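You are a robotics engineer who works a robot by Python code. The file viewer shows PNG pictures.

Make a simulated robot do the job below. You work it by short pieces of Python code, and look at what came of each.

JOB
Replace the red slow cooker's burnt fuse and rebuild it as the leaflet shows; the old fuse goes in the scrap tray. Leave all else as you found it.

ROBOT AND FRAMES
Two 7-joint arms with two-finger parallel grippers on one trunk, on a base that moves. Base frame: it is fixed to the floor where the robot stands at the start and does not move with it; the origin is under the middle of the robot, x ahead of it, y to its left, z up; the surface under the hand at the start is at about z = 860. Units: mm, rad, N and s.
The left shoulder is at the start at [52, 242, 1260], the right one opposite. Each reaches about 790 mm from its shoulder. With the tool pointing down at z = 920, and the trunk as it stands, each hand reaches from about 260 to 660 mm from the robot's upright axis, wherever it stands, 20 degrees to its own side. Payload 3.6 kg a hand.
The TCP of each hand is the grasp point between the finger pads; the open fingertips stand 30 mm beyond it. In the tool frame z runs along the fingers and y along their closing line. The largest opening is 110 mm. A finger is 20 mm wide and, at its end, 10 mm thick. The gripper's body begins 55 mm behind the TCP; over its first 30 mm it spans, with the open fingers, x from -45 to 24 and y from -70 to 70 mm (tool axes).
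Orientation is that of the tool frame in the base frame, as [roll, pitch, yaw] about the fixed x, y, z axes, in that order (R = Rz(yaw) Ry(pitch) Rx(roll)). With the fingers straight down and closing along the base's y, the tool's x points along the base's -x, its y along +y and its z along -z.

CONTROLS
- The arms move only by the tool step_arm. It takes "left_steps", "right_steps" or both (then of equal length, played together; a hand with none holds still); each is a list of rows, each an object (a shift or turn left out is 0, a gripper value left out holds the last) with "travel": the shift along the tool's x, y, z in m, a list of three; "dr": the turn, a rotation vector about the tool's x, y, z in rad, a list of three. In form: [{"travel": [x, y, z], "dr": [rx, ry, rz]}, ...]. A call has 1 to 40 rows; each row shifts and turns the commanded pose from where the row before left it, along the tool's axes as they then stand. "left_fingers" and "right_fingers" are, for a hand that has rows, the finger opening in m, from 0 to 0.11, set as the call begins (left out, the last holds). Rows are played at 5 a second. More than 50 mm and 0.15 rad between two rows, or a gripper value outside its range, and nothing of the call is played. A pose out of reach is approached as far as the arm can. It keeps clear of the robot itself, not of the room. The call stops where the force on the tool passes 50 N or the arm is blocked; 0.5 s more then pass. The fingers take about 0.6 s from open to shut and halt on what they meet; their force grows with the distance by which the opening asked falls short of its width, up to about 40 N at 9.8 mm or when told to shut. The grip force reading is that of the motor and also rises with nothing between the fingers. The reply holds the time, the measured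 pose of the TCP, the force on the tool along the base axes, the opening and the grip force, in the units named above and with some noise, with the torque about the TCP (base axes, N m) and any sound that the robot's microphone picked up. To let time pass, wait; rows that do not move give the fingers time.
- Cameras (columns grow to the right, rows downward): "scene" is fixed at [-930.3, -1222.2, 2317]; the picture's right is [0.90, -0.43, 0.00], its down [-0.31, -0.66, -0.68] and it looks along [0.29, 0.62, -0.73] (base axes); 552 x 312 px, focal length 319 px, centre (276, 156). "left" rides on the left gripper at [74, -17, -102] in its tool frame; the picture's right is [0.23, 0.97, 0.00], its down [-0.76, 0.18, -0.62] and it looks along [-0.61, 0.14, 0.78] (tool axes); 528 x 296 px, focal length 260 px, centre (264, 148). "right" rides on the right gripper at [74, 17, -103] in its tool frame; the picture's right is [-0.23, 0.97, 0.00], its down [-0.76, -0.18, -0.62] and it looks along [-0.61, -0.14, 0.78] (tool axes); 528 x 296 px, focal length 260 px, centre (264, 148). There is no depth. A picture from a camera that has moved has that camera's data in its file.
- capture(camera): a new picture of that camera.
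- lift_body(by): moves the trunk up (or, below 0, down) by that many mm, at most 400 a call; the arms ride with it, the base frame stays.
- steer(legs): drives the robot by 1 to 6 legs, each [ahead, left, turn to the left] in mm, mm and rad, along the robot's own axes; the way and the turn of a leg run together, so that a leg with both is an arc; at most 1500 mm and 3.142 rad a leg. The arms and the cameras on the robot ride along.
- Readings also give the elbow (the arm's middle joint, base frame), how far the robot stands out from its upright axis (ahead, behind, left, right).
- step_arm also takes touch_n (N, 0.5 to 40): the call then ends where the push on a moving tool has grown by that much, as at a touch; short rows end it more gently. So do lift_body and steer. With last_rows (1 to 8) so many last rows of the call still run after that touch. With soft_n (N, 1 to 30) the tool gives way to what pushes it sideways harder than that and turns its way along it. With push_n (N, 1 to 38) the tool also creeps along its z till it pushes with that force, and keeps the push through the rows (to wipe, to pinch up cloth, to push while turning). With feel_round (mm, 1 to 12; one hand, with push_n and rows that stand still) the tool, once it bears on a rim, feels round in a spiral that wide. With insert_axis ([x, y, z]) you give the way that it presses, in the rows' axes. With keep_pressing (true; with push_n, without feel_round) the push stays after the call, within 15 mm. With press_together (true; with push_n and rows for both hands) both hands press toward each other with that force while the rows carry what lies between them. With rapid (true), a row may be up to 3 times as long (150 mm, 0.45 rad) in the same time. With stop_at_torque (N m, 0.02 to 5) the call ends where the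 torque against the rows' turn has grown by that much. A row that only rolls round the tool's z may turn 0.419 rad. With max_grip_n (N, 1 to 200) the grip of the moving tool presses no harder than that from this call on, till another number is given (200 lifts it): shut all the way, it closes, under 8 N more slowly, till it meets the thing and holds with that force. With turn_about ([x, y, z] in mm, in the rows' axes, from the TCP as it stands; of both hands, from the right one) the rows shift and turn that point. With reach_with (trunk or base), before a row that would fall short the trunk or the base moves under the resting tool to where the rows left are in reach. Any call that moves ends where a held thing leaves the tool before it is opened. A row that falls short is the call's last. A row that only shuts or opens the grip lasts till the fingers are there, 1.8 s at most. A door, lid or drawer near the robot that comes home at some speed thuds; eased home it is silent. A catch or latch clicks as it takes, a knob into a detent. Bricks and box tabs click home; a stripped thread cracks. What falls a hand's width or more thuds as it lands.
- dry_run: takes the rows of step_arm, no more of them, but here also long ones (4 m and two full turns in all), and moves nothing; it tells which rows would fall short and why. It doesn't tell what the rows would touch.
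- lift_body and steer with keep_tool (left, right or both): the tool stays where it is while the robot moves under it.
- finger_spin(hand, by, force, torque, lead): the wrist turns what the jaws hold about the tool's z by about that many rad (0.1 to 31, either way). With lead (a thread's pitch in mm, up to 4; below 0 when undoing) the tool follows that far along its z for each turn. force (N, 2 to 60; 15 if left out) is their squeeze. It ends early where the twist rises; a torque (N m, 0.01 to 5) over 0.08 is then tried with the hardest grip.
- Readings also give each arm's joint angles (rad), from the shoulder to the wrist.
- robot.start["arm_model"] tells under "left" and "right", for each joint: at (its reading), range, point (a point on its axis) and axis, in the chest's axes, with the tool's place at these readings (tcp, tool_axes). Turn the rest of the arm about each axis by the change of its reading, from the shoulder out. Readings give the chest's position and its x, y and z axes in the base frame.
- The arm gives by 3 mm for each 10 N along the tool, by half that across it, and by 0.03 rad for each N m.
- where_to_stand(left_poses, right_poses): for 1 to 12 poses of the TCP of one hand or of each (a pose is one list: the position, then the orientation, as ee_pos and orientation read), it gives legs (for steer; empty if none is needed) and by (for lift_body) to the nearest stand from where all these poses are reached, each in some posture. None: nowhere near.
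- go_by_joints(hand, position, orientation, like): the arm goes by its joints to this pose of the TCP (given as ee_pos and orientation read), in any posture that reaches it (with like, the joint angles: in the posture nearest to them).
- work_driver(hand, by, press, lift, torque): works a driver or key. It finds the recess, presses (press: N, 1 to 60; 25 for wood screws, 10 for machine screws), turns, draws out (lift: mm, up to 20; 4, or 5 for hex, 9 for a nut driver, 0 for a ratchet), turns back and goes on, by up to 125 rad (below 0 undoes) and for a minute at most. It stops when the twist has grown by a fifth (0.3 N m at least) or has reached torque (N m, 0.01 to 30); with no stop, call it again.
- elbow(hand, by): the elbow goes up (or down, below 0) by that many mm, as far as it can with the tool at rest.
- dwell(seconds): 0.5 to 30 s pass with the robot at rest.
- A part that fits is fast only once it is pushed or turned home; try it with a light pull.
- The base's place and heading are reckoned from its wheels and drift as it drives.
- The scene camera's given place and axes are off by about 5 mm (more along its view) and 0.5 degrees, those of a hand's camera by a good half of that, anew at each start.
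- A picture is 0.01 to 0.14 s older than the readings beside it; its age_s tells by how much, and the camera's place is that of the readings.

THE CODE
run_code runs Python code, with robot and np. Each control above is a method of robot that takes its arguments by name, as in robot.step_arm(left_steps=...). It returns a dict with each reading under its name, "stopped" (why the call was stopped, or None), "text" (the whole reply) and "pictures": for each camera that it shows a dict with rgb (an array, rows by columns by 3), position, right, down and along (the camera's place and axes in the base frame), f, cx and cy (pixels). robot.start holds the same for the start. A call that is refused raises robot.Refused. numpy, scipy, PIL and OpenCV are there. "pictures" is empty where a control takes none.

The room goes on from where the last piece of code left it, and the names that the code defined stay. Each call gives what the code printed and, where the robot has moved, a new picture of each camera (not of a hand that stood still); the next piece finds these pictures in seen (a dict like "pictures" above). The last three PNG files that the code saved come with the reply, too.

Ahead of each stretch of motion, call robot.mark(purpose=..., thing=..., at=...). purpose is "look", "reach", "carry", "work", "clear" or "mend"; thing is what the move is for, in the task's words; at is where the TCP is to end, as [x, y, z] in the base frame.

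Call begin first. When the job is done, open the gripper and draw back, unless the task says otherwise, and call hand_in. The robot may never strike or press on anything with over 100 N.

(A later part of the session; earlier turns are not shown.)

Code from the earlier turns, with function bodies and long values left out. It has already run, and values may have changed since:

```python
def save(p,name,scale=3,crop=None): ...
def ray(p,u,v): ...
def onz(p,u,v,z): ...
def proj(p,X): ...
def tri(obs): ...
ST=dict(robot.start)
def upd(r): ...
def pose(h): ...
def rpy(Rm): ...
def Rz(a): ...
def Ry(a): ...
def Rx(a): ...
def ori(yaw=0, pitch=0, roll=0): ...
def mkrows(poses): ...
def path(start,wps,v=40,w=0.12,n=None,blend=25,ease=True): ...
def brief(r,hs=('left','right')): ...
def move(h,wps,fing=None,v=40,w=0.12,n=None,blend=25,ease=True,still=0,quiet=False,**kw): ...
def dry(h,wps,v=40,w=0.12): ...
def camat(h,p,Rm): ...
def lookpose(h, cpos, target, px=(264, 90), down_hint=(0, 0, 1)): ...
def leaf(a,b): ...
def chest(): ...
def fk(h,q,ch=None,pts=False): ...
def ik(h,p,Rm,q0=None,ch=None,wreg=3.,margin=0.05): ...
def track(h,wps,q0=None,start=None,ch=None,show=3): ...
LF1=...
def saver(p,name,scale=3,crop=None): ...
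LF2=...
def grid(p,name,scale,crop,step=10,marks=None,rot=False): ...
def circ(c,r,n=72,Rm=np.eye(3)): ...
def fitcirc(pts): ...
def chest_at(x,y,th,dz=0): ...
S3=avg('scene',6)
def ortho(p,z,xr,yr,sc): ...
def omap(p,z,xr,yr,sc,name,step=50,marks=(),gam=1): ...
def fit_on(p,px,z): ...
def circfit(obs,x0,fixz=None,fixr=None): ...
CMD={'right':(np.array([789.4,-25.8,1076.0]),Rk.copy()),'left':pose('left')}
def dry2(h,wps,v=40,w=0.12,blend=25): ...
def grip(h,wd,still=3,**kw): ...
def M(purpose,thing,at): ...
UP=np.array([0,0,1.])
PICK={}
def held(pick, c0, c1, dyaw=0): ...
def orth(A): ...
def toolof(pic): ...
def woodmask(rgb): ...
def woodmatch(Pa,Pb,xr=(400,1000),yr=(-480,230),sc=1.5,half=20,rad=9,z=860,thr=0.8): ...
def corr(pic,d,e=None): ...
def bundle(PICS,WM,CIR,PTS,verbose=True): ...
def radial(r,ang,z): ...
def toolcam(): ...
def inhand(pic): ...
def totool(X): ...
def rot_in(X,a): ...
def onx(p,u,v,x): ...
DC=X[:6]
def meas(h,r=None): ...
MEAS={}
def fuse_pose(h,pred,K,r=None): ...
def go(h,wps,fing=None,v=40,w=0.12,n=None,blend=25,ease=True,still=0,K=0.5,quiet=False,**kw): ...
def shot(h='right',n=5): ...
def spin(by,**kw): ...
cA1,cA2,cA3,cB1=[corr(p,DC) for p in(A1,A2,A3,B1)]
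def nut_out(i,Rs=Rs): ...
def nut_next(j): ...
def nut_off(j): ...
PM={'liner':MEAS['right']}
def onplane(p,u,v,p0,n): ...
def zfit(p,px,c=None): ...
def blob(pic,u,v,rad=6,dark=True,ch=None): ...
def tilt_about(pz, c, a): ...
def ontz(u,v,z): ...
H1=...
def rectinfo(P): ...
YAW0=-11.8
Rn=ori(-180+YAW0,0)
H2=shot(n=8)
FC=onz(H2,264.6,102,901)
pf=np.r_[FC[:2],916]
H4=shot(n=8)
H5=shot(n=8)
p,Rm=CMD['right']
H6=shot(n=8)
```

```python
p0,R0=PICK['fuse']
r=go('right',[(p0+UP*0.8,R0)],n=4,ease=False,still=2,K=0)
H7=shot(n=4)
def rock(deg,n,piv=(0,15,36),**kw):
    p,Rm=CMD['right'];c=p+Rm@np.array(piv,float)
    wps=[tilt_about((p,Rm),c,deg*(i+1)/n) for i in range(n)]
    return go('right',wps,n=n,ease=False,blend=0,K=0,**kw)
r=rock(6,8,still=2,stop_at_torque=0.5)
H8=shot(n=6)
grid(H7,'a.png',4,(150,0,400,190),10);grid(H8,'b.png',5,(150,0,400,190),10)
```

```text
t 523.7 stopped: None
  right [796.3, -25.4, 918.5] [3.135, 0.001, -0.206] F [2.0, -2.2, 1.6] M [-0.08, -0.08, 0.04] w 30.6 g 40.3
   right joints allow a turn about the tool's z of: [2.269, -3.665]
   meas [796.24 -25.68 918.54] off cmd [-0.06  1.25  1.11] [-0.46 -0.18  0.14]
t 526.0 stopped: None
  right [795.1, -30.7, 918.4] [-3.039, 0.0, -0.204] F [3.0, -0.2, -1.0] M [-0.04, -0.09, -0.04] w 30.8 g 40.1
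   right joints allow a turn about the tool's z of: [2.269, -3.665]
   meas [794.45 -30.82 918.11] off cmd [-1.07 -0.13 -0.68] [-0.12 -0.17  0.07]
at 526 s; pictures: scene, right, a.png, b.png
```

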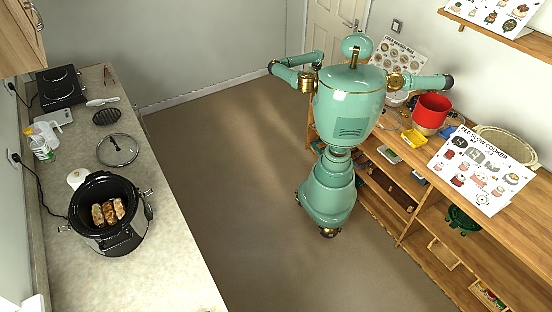

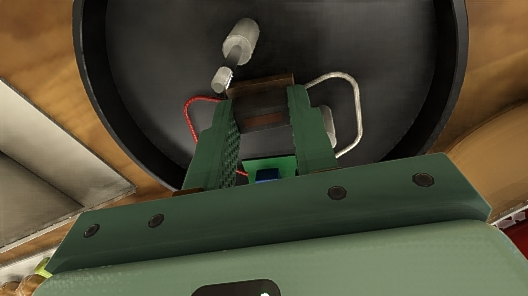

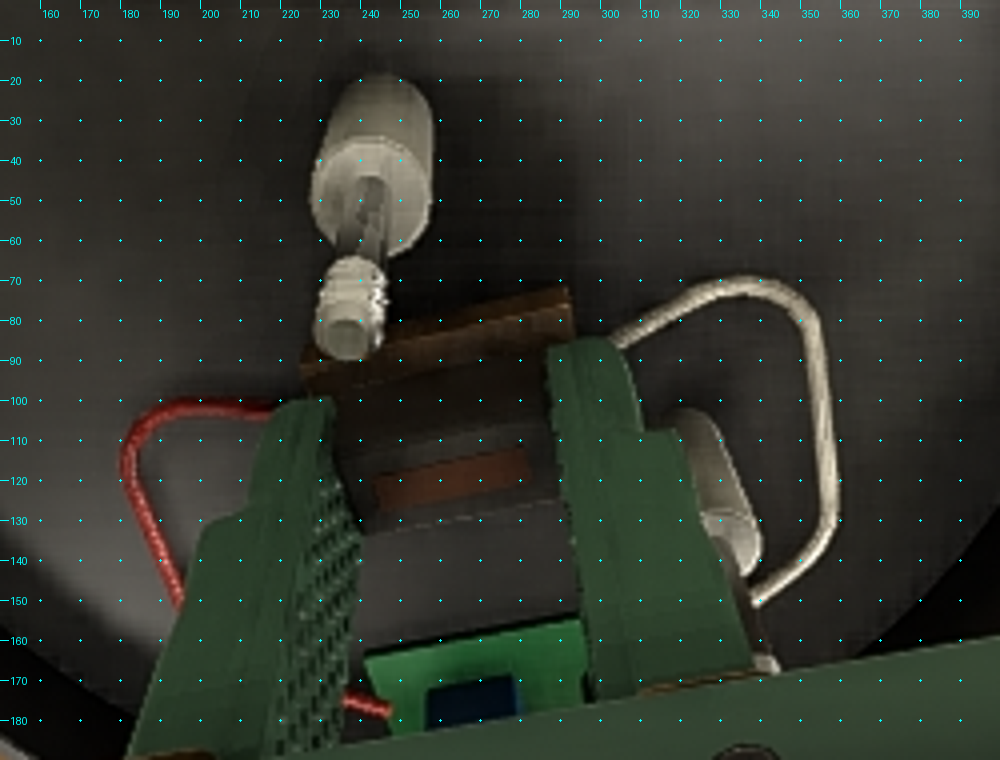

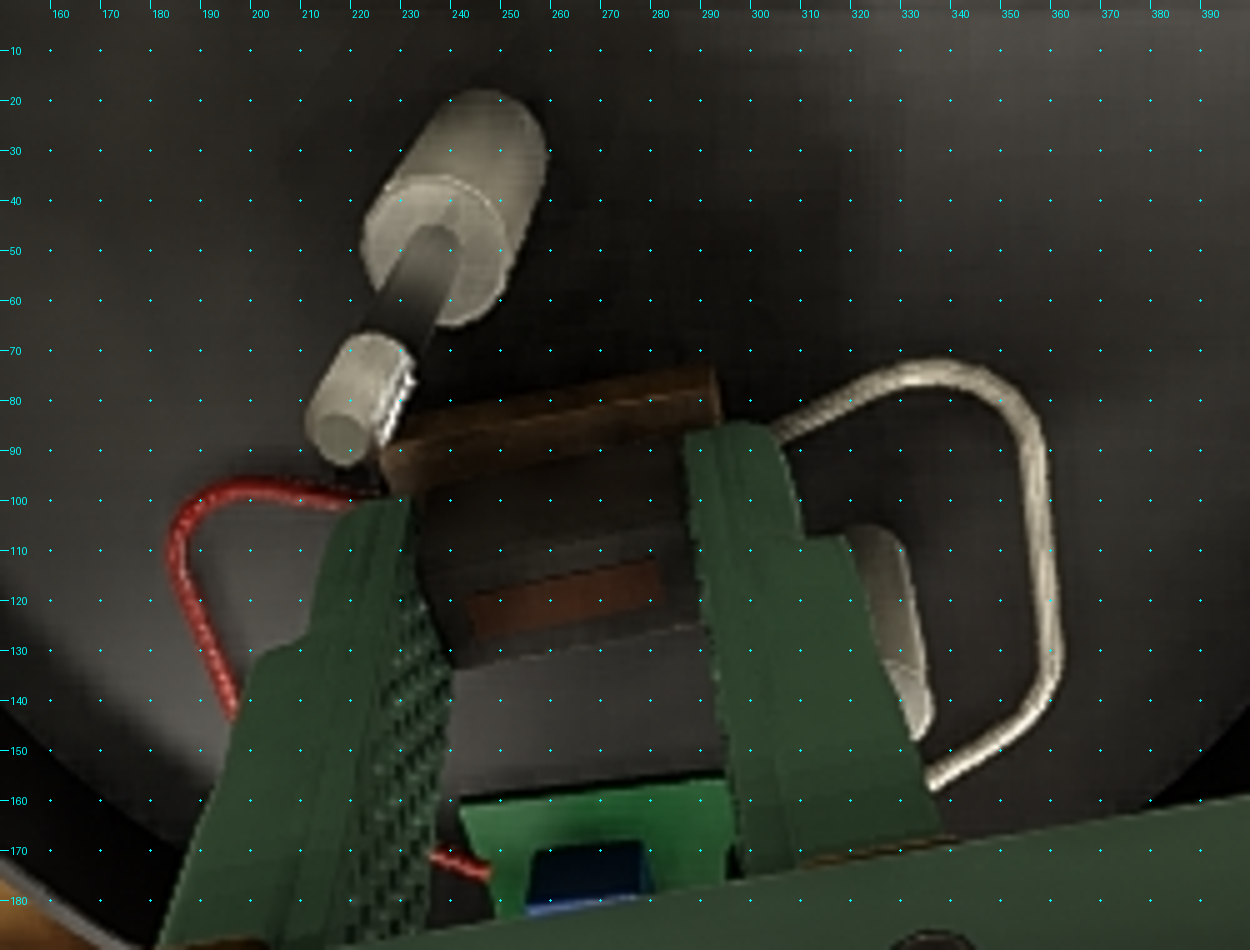

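```python
r=go('right',[(p0+UP*4.5,R0)],n=4,ease=False,still=3,K=0)
H9=shot(n=4);grid(H9,'a.png',4,(150,0,400,190),10)
```

```text
t 527.4 stopped: None
  right [795.5, -27.4, 919.4] [3.141, 0.006, -0.206] F [-0.8, 1.8, -4.4] M [0.03, 0.06, 0.0] w 30.8 g 39.8
   right joints allow a turn about the tool's z of: [2.269, -3.665]
   meas [795.47 -27.71 919.27] off cmd [-0.84 -0.78 -1.85] [-0.1  -0.46  0.12]
at 527 s; pictures: scene, right, a.png
```

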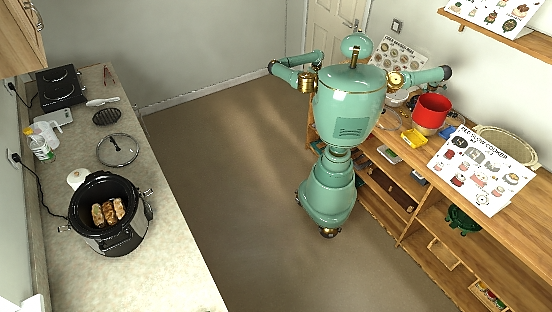

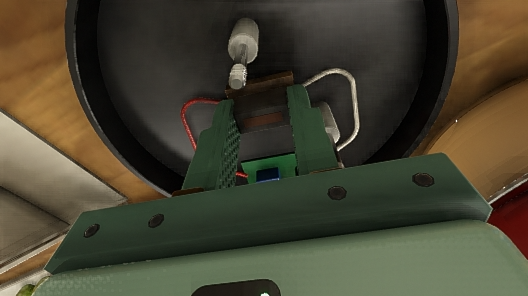

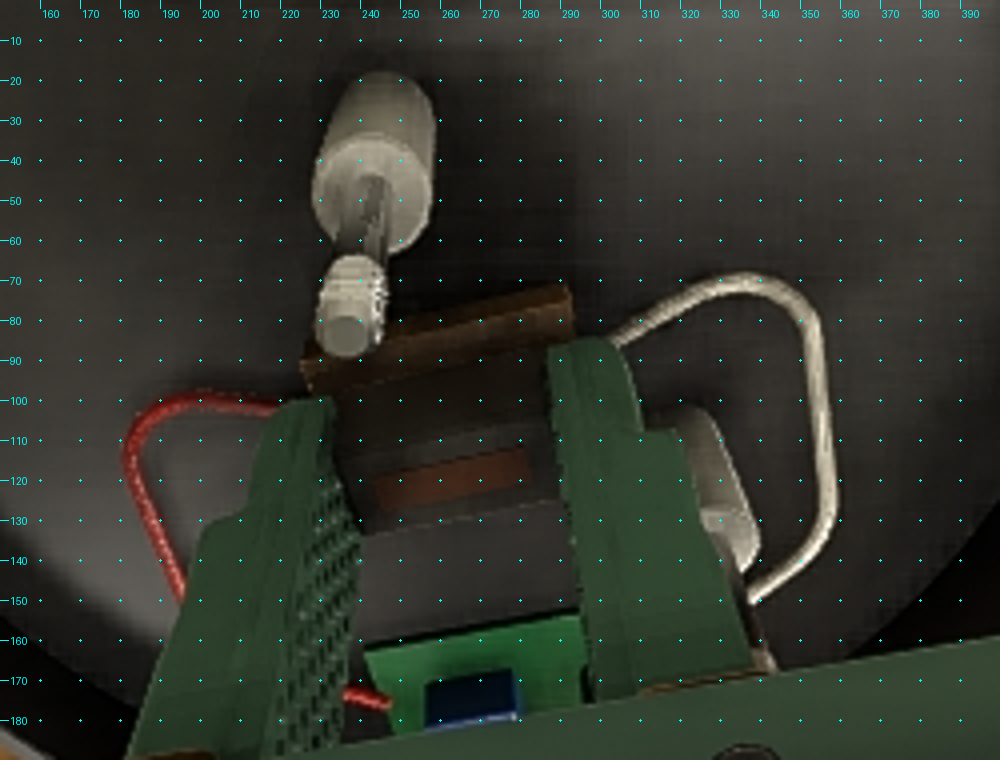

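```python
M('work','burnt fuse',p0-UP*5)
r=go('right',[(p0+UP*0.8,R0)],n=2,ease=False,K=0,quiet=True)
r=grip('right',37,still=2,quiet=True)
CMD['right']=(MEAS['right'][0],R0)
p=CMD['right'][0]
r=go('right',[(np.r_[p[:2],p[2]-11],R0)],v=1.3,ease=False,touch_n=3)
H10=shot(n=4)
r=grip('right',0,still=1)
PICK['fuse']=CMD['right'];PM['fuse']=MEAS['right']
H11=shot(n=8);grid(H11,'a.png',5,(150,0,400,190),10)
```

```text
t 531.6 stopped: stopped in row 7 (right hand): the force on the tool changed by as much as was asked; the commanded pose now lies on the row's line, as far along as the tool got
  right [795.5, -26.4, 912.8] [3.138, 0.005, -0.206] F [-0.7, -0.8, 1.5] M [-0.01, 0.0, 0.01] w 36.8 g 0.0
   right joints allow a turn about the tool's z of: [2.269, -3.665] | stopped in row 7 (right hand): the force on the tool changed by as much as was asked; the commanded pose now lies on the row's line, as far along as the tool got
   meas [795.73 -26.23 912.54] off cmd [-0.06  0.85  4.77] [-0.26 -0.38  0.07]
t 532.2 stopped: None
  right [795.6, -26.3, 912.9] [3.138, 0.005, -0.206] F [0.6, 0.3, 1.1] M [0.03, -0.01, -0.01] w 30.4 g 40.1
   right joints allow a turn about the tool's z of: [2.269, -3.665]
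   meas [795.81 -26.12 912.63] off cmd [0.07 0.11 0.09] [ 0.01  0.01 -0.01]
at 532 s; pictures: scene, right, a.png
```

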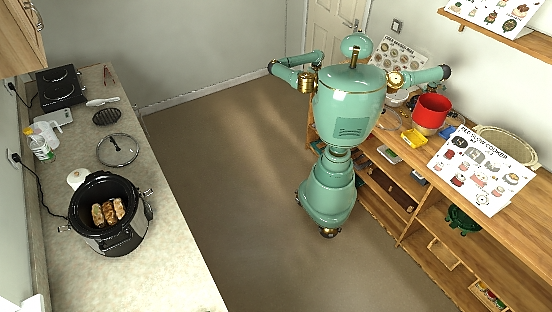

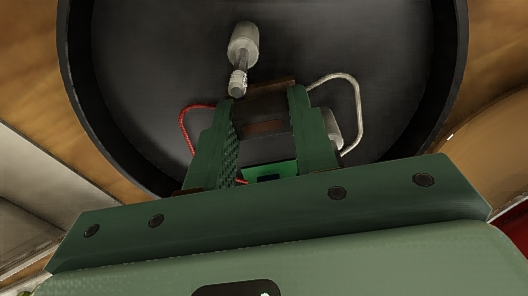

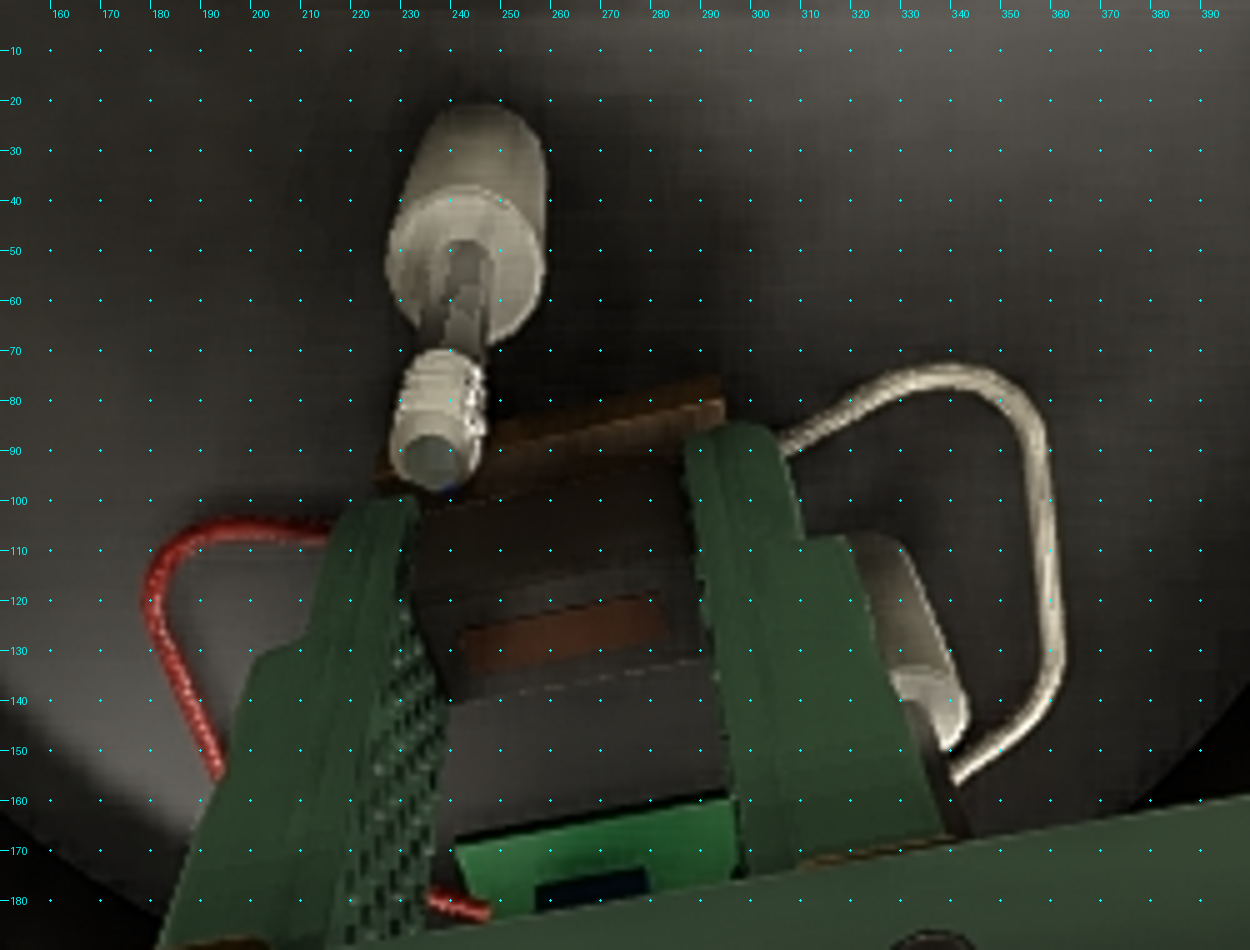

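```python
r=rock(6,10,piv=(0,19,30),still=2,stop_at_torque=0.5)
print(r['text'][-400:])
H12=shot(n=6);grid(H12,'a.png',5,(150,0,400,190),10)
```

```text
t 534.9 stopped: None
  right [796.0, -30.9, 913.4] [-3.038, 0.0, -0.206] F [2.1, -2.3, 2.5] M [-0.05, -0.06, -0.06] w 30.4 g 39.9
   right joints allow a turn about the tool's z of: [2.269, -3.665]
   meas [795.93 -30.44 913.48] off cmd [ 0.85 -1.05 -0.89] [0.17 0.31 0.02]
63, 0.155, 1.321, -1.555, 1.033, 0.742]
right_elbow: [608.8, -211.4, 1260.7]
right joints allow a turn about the tool's z of: [2.269, -3.665]
trunk travel left (down, up): [-379.0, 384.0]
robot x, y, heading: [73.0, -63.0, 1.142]
stands out: [443.0, 304.0, 488.0, 749.0]
chest position: [83.8, -33.8, 1266.0]
chest axes: [[0.4143, 0.9061, -0.0862], [-0.9094, 0.4158, 0.0002], [0.036, 0.0783, 0.9963]]
at 535 s; pictures: scene, right, a.png
```

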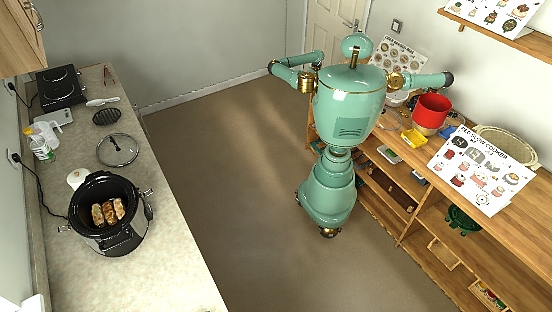

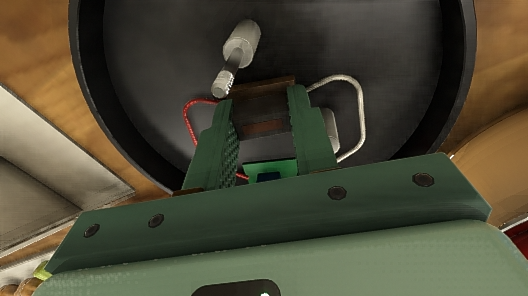

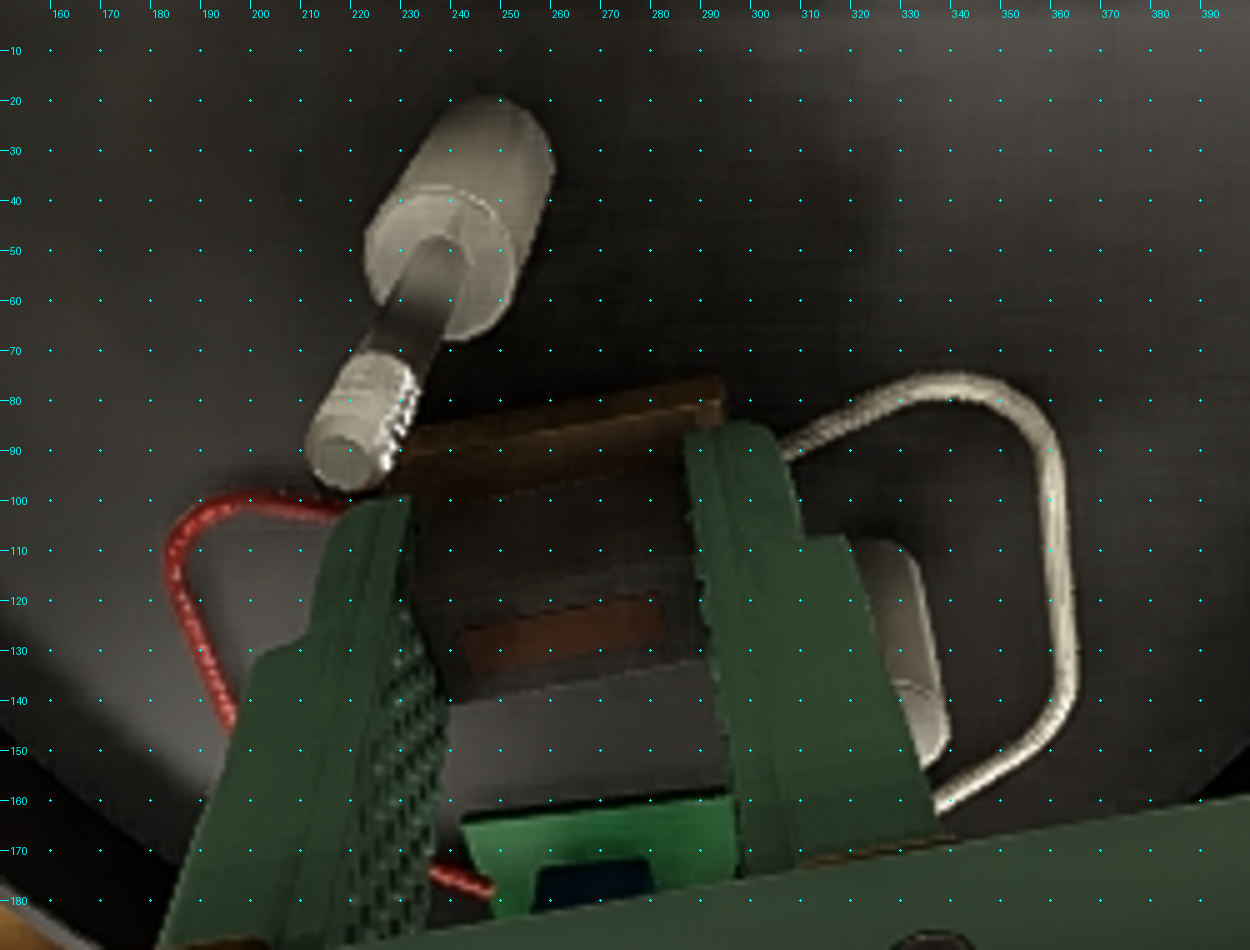

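```python
p0,R0=PICK['fuse']
r=go('right',[(p0+UP*6,R0@Rx(2))],n=4,ease=False,still=3,K=0)
H13=shot(n=4);grid(H13,'a.png',5,(150,0,400,190),10)
```

```text
t 536.4 stopped: None
  right [794.4, -26.9, 918.2] [-3.108, 0.001, -0.205] F [-0.4, -0.4, -0.2] M [0.0, 0.02, -0.01] w 30.4 g 40.2
   right joints allow a turn about the tool's z of: [2.269, -3.665] | heard: pop
   meas [795.39 -27.07 918.03] off cmd [-0.34 -0.84 -0.51] [0.17 0.17 0.05]
at 536 s; pictures: scene, right, a.png
```

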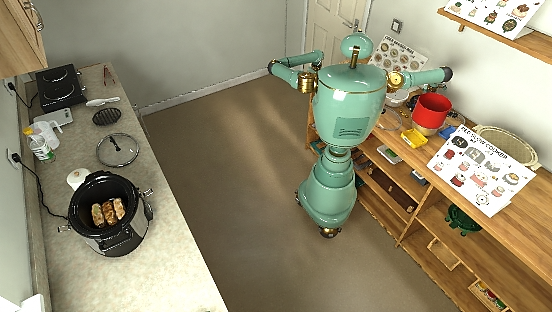

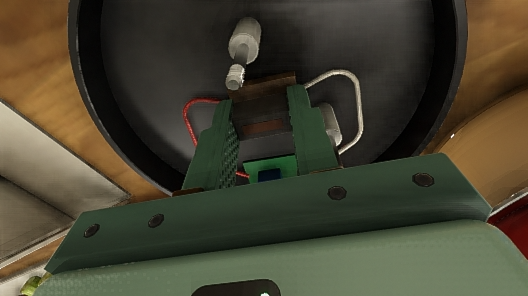

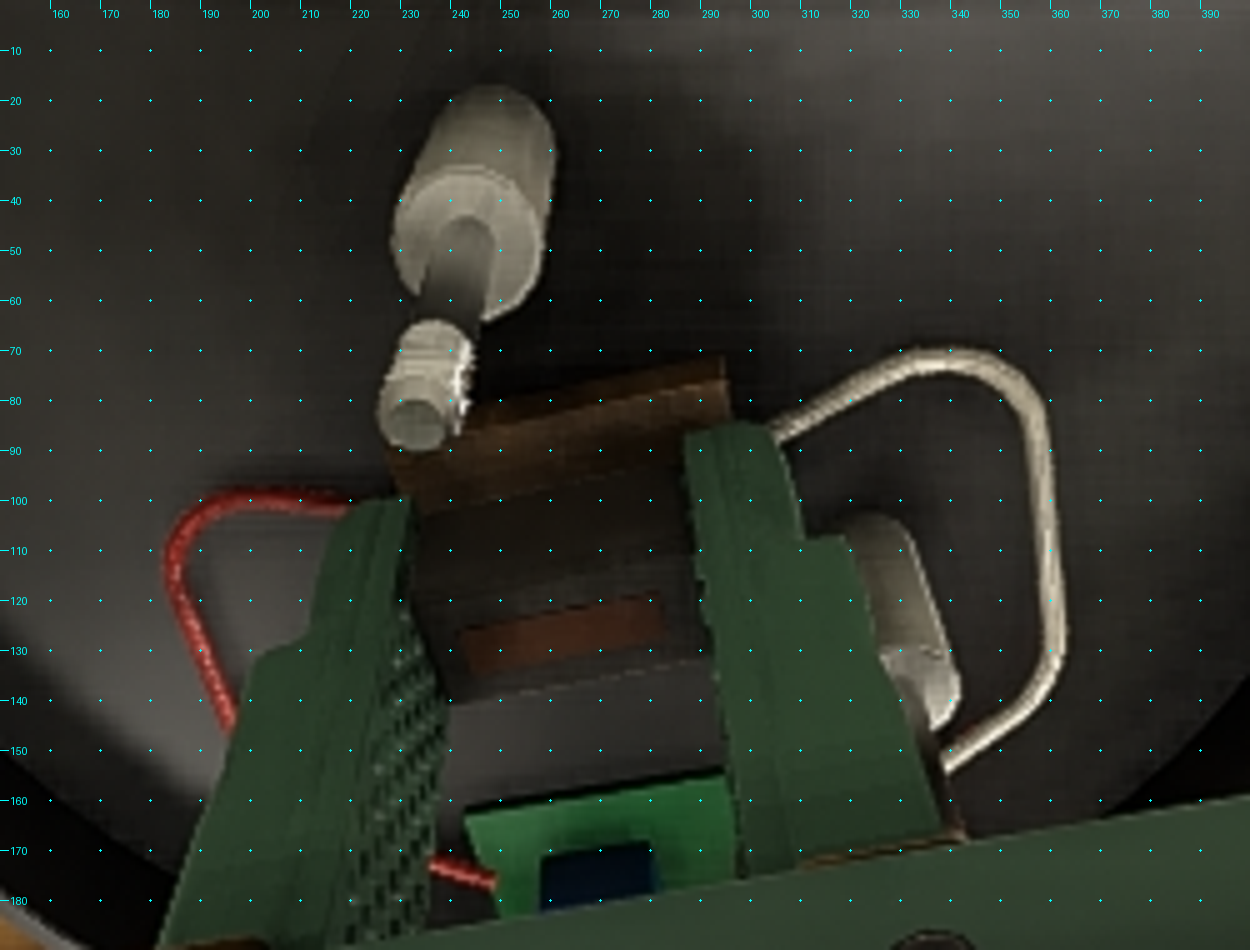

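```python
M('carry','burnt fuse',[485,-270,905])
r=go('right',[(p0+UP*14,R0),(p0+UP*38,R0)],v=8,K=0.5,blend=3)
H14=shot(n=10);grid(H14,'a.png',9,(200,30,340,150),10)
a=H14['rgb'].astype(float)/255;q=dict(H14);q['rgb']=(255*np.clip(a*2.2,0,1)**0.8).astype(np.uint8);grid(q,'b.png',9,(200,30,340,150),10)
p,Rm=CMD['right']
for yaw in(-246,-200,-120,-66,-20):
  for tx,ty in((480,-270),(490,-285)):
    Rt=ori(yaw,0)
    wps=[(np.r_[p[:2],1135],Rm),(np.array([tx+30,ty+20,1135.]),Rt),(np.array([tx,ty,1080.]),Rt),(np.array([tx,ty,905.]),Rt)]
    print(yaw,tx,ty,dry2('right',wps,w=0.14))
```

```text
t 538.0 stopped: None
  right [793.9, -26.8, 950.6] [-3.141, 0.006, -0.208] F [-0.3, 0.6, -0.2] M [0.02, -0.02, -0.02] w 30.4 g 40.1
   right joints allow a turn about the tool's z of: [2.269, -3.665]
   meas [794.62 -26.4  950.38] off cmd [-1.11 -0.17 -0.16] [ 0.27 -0.1   0.17]
21 rows: right hand would fall short: row 15, 16, 17 (row 15: joint 1, 4 at its end (1 is at the shoulder); short by 19.0 mm and 0.017 rad; another posture of the arm reaches the last pose; with reach_with the robot looks for a place from which the rows are in reach)
-246 480 -270 False
-246 490 -285 True
21 rows: right hand would fall short: row 15, 16, 17 (row 15: joint 1, 4 at its end (1 is at the shoulder); short by 19.0 mm and 0.0 rad; another posture of the arm reaches the last pose; with reach_with the robot looks for a place from which the rows are in reach)
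-200 480 -270 False
-200 490 -285 True
21 rows: right hand would fall short: row 15, 16, 17 (row 15: joint 1, 4 at its end (1 is at the shoulder); short by 19.0 mm and 0.017 rad; another posture of the arm reaches the last pose; with reach_with the robot looks for a place from which the rows are in reach)
-120 480 -270 False
-120 490 -285 True
28 rows: right hand would fall short: row 22, 23 (row 22: joint 1, 4 at its end (1 is at the shoulder); short by 20.0 mm and 0.017 rad; another posture of the arm reaches the last pose; with reach_with the robot looks for a place from which the rows are in reach)
-66 480 -270 False
-66 490 -285 True
34 rows: right hand would fall short: row 27, 28, 29 (row 27: joint 1, 4, 6, 7 at its end (1 is at the shoulder); short by 18.0 mm and 0.122 rad; another posture of the arm reaches the last pose; with reach_with the robot looks for a place from which the rows are in reach)
-20 480 -270 False
34 rows: right hand would fall short: row 26, 27 (row 26: joint 1, 6, 7 at its end (1 is at the shoulder); short by 7.0 mm and 0.052 rad; another posture of the arm reaches the last pose; with reach_with the robot looks for a place from which the rows are in reach)
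-20 490 -285 False
at 538 s; pictures: scene, right, a.png, b.png
```

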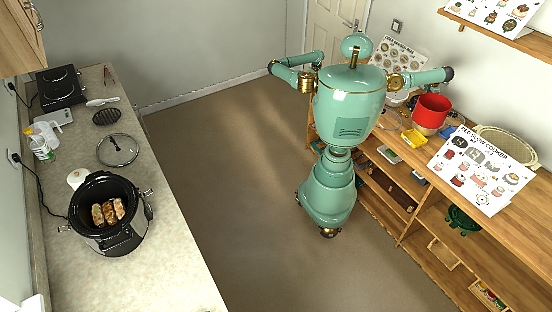

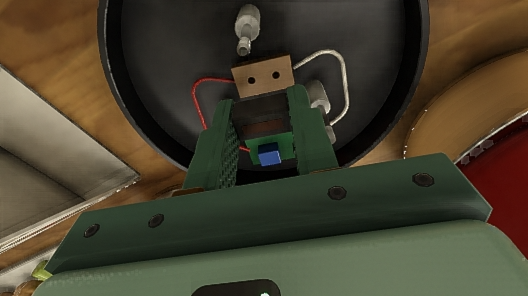

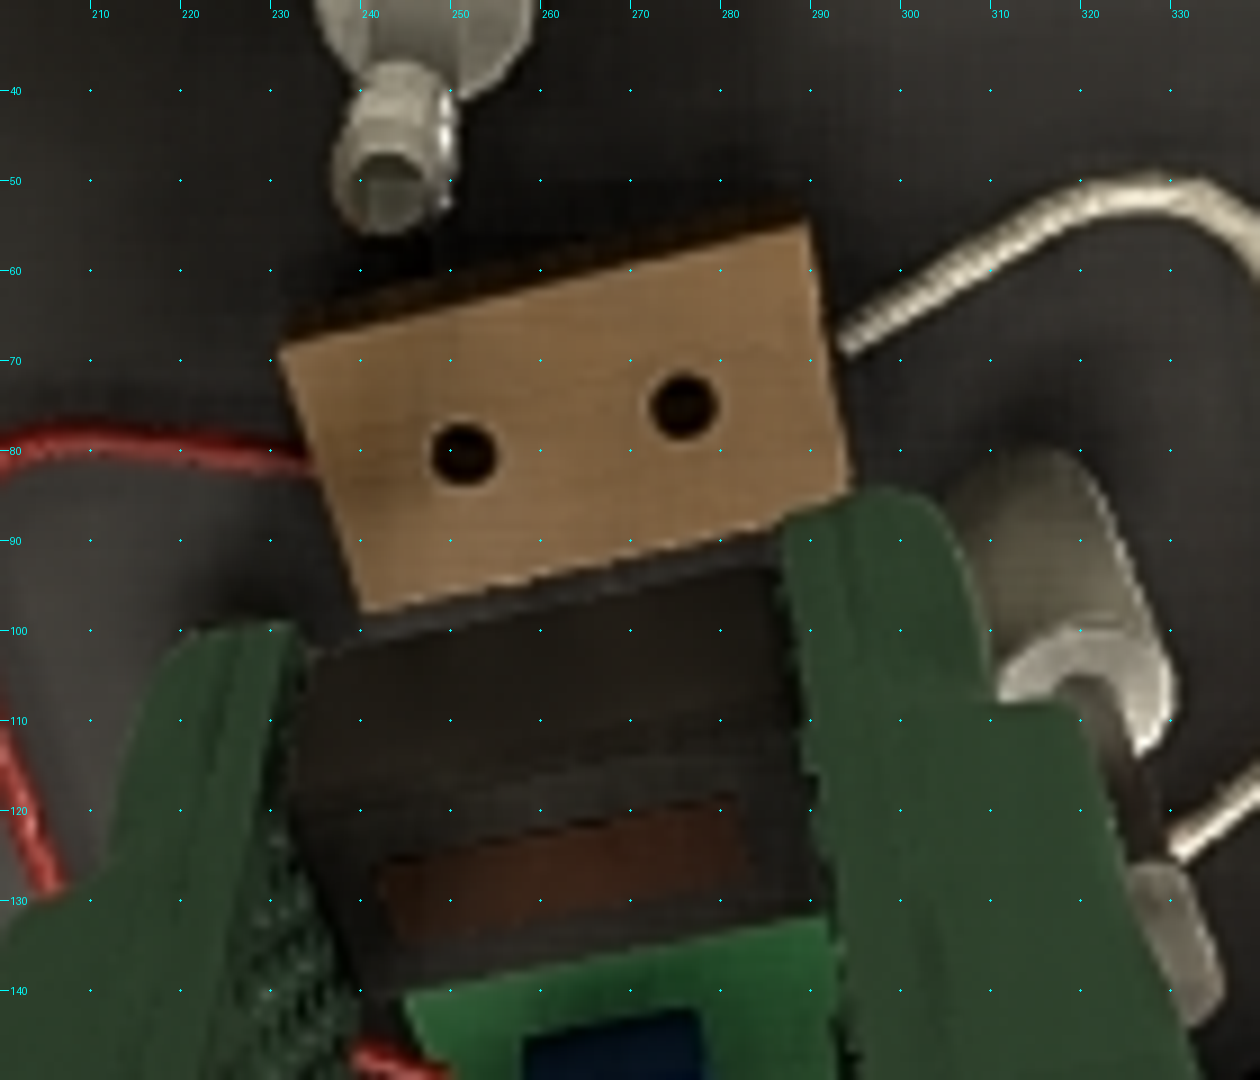

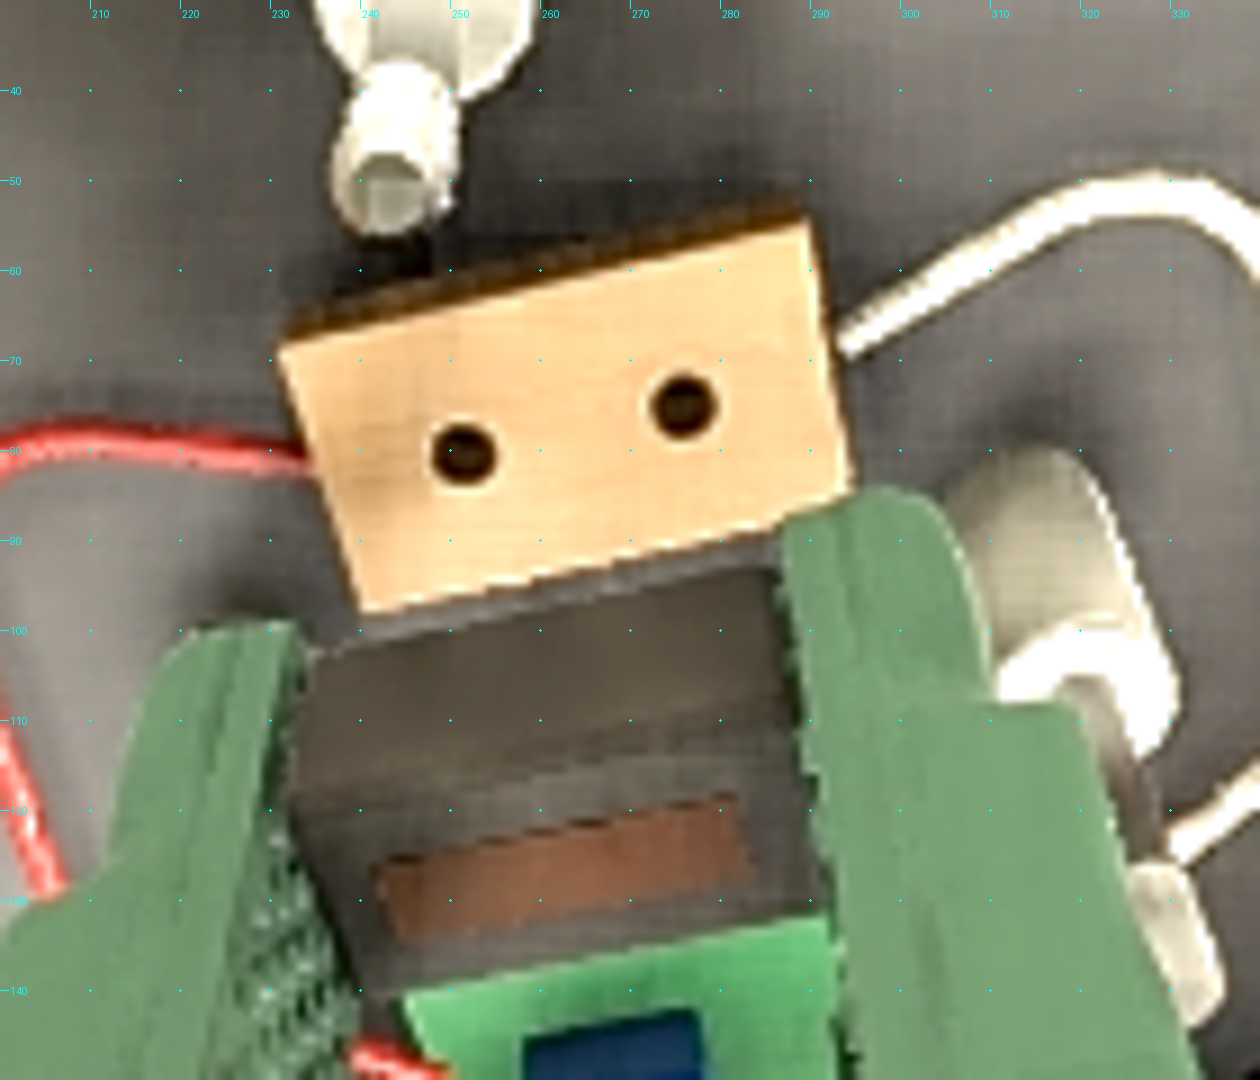

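```python
h0,h1=onz(H14,251.4,80.6,882.6),onz(H14,275.9,75.1,882.6);print(h0,h1,(h0+h1)/2,np.degrees(np.arctan2(*(h1-h0)[[1,0]])))
Rt=ori(-238,0);tx,ty=494,-282
wps=[(np.r_[p[:2],1075],Rm),(np.r_[p[:2]+[-25,-25],1132],ori(-197,0)),(np.array([tx+18,ty+8,1132.]),Rt),(np.array([tx,ty,1095.]),Rt),(np.array([tx,ty,965.]),Rt)]
print(np.array([q[0] for q in path(CMD['right'],wps,30,.12,None,14)]))
ok=dry2('right',wps+[(np.array([tx,ty,900.]),Rt)],v=30,blend=14);print(ok)
if ok:
    r=go('right',wps,v=30,blend=14)
    print(ST['right_joint angles'],ST['right_elbow'])
    I1=shot();save(I1,'a.png',2.5)
```

```text
[798.08 -18.98 882.6 ] [794.39 -36.49 882.6 ] [796.24 -27.74 882.6 ] -101.89610752633297
[[ 795.18  -26.31  950.46]
 [ 795.18  -26.31  962.39]
 [ 795.18  -26.31  986.25]
 [ 795.18  -26.31 1016.08]
 [ 795.18  -26.31 1045.91]
 [ 793.62  -27.87 1075.52]
 [ 783.52  -37.98 1101.59]
 [ 771.66  -49.69 1126.22]
 [ 750.29  -68.47 1132.  ]
 [ 727.7   -87.95 1132.  ]
 [ 705.11 -107.43 1132.  ]
 [ 682.53 -126.92 1132.  ]
 [ 659.94 -146.4  1132.  ]
 [ 637.35 -165.88 1132.  ]
 [ 614.77 -185.36 1132.  ]
 [ 592.18 -204.84 1132.  ]
 [ 569.59 -224.32 1132.  ]
 [ 547.01 -243.8  1132.  ]
 [ 524.42 -263.29 1132.  ]
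 [ 505.02 -277.1  1117.66]
 [ 494.72 -281.68 1090.23]
 [ 494.   -282.   1060.45]
 [ 494.   -282.   1030.62]
 [ 494.   -282.   1000.79]
 [ 494.   -282.    976.93]
 [ 494.   -282.    965.  ]]
True
t 543.9 stopped: None
  right [492.4, -279.5, 965.1] [3.141, -0.003, -1.014] F [0.2, -0.2, -0.4] M [-0.01, -0.01, 0.03] w 30.4 g 40.2
   right joints allow a turn about the tool's z of: [2.269, -3.84]
   meas [ 492.65 -279.63  964.79] off cmd [-1.35  2.37 -0.21] [-0.04  0.13  0.1 ]
[-1.004, -0.002, 1.306, 2.421, -2.864, 2.206, 0.668] [218.3, -375.4, 1112.9]
at 544 s; pictures: scene, right, a.png
```

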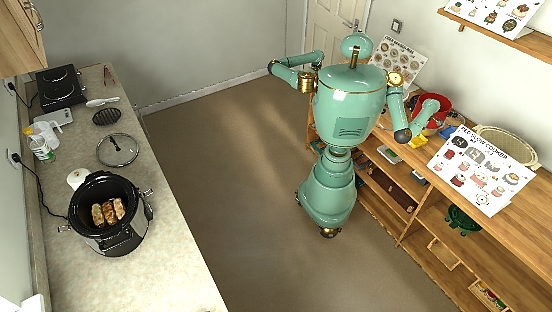

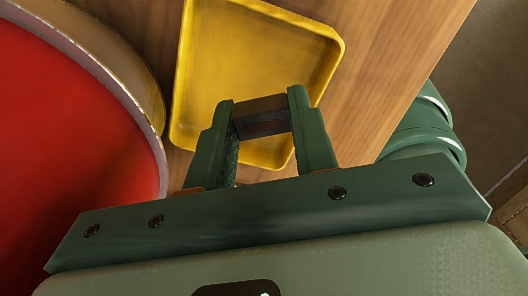

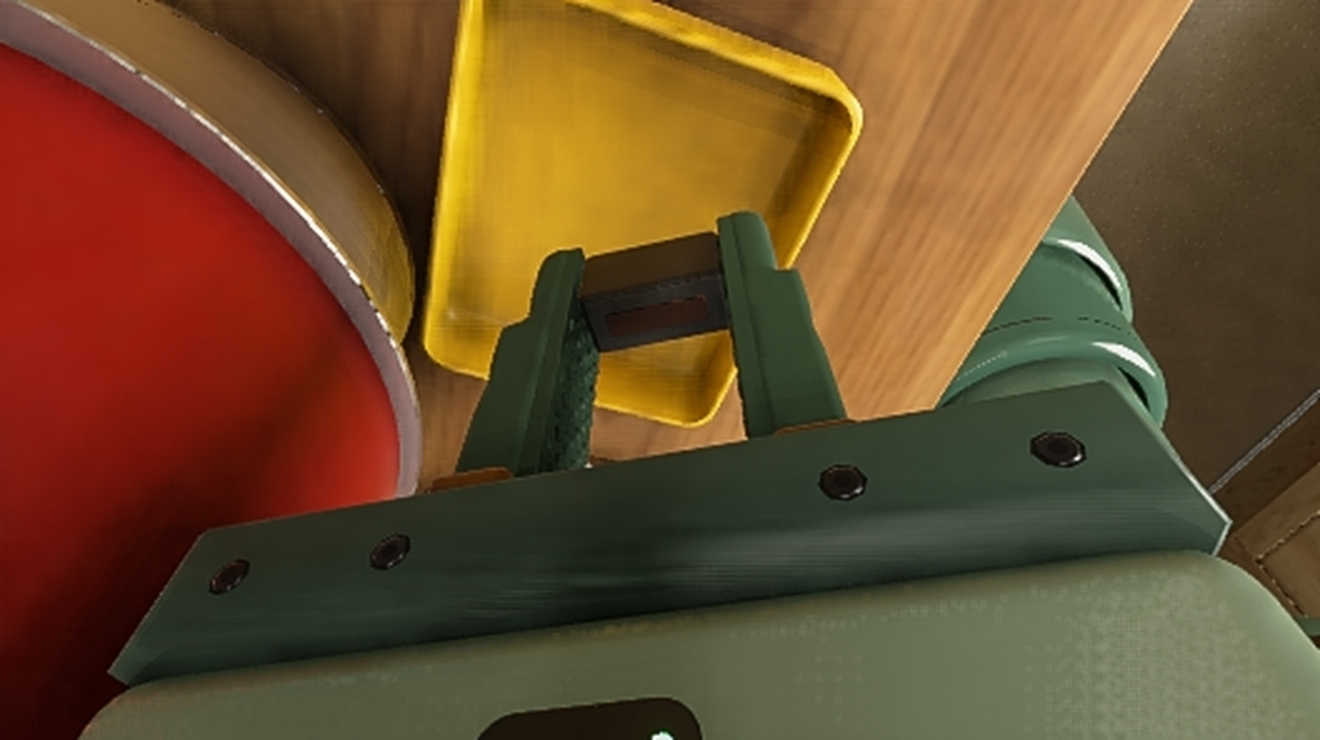

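```python
if dry2('right',[(np.array([tx,ty,897.]),Rt)]):
    r=go('right',[(np.array([tx,ty,914.]),Rt)],v=15,quiet=True)
    r=go('right',[(np.array([tx,ty,896.]),Rt)],v=2.5,ease=False,touch_n=2)
    print(ST['right_joint angles'],ST['right_elbow'])
    I2=shot();save(I2,'a.png',2.5)
```

```text
t 547.3 stopped: stopped in row 7 (right hand): the force on the tool changed by as much as was asked; the commanded pose now lies on the row's line, as far along as the tool got
  right [495.2, -283.3, 896.3] [3.141, -0.003, -1.014] F [-0.5, -0.7, 1.6] M [-0.02, -0.01, 0.01] w 30.4 g 40.0
   right joints allow a turn about the tool's z of: [2.094, -4.014] | stopped in row 7 (right hand): the force on the tool changed by as much as was asked; the commanded pose now lies on the row's line, as far along as the tool got
   meas [ 494.83 -282.48  897.6 ] off cmd [ 0.83 -0.48  1.6 ] [-0.02  0.17  0.06]
[-0.981, -0.021, 1.105, 2.279, -2.876, 1.923, 0.77] [216.6, -368.1, 1105.3]
at 547 s; pictures: scene, right, a.png
```

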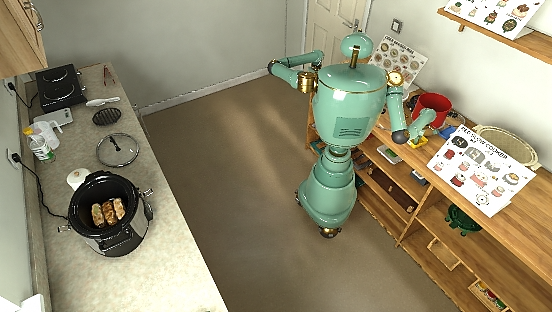

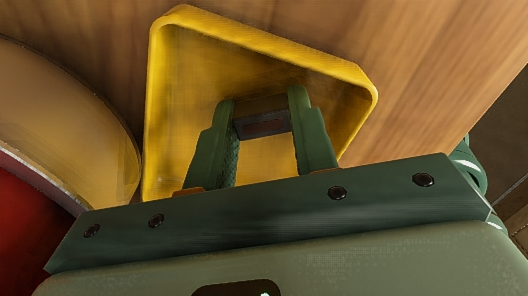

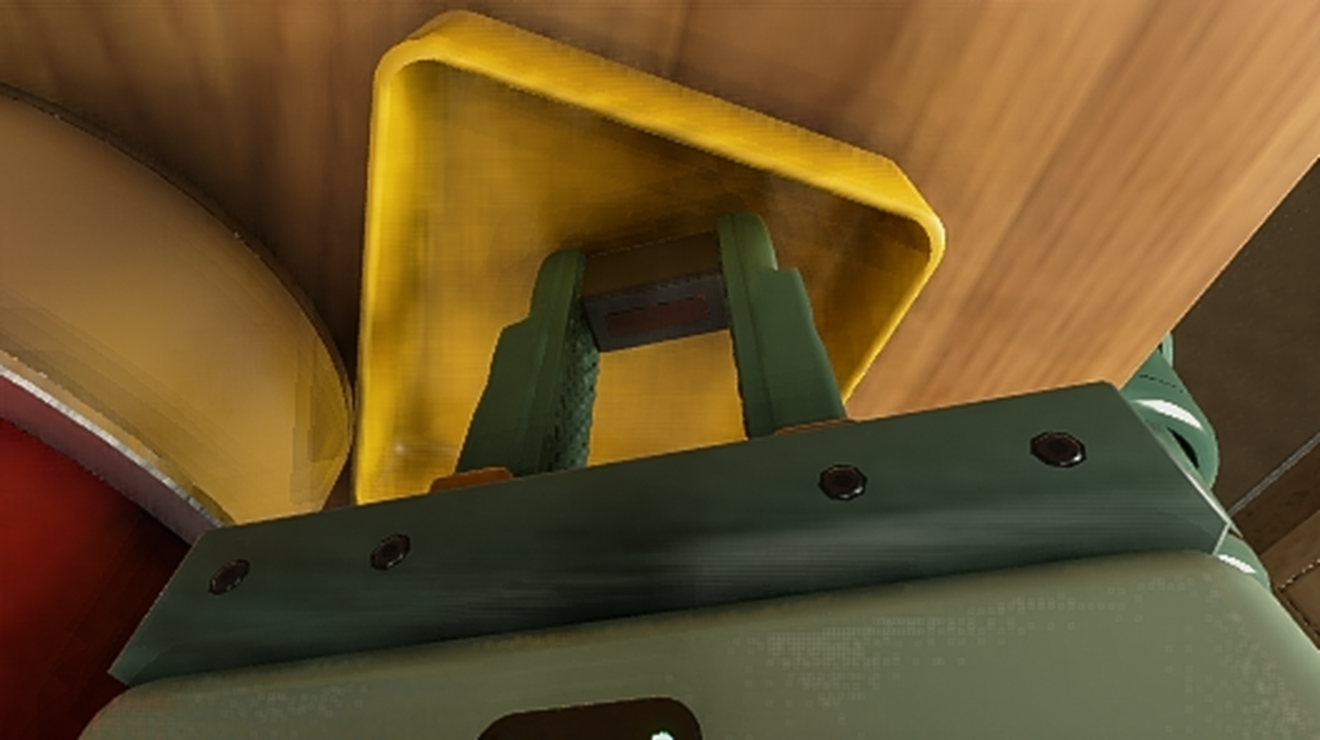

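```python
M('clear','burnt fuse',[tx,ty,1000])
r=grip('right',44,still=4)
I3=shot();save(I3,'a.png',2)
grid(cA1,'b.png',7,(0,130,190,270),10)
cLF1=corr(LF1,DC);cLF2=corr(LF2,DC)
grid(S3,'c.png',12,(450,105,552,185),5)
print(robot.dry_run(right_steps=[{'travel':[0,0,-0.03]}]).keys())
```

```text
t 548.5 stopped: None
  right [495.3, -283.2, 896.0] [3.141, -0.003, -1.014] F [0.1, 0.4, -0.2] M [-0.04, 0.02, 0.01] w 44.0 g 0.1
   right joints allow a turn about the tool's z of: [2.094, -4.014]
   meas [ 494.92 -282.39  897.29] off cmd [ 0.1   0.09 -0.3 ] [-0.  0. -0.]
dict_keys(['stopped', 'text', 'every row is in reach', 'pictures'])
at 548 s; pictures: scene, right, a.png, b.png, c.png
```

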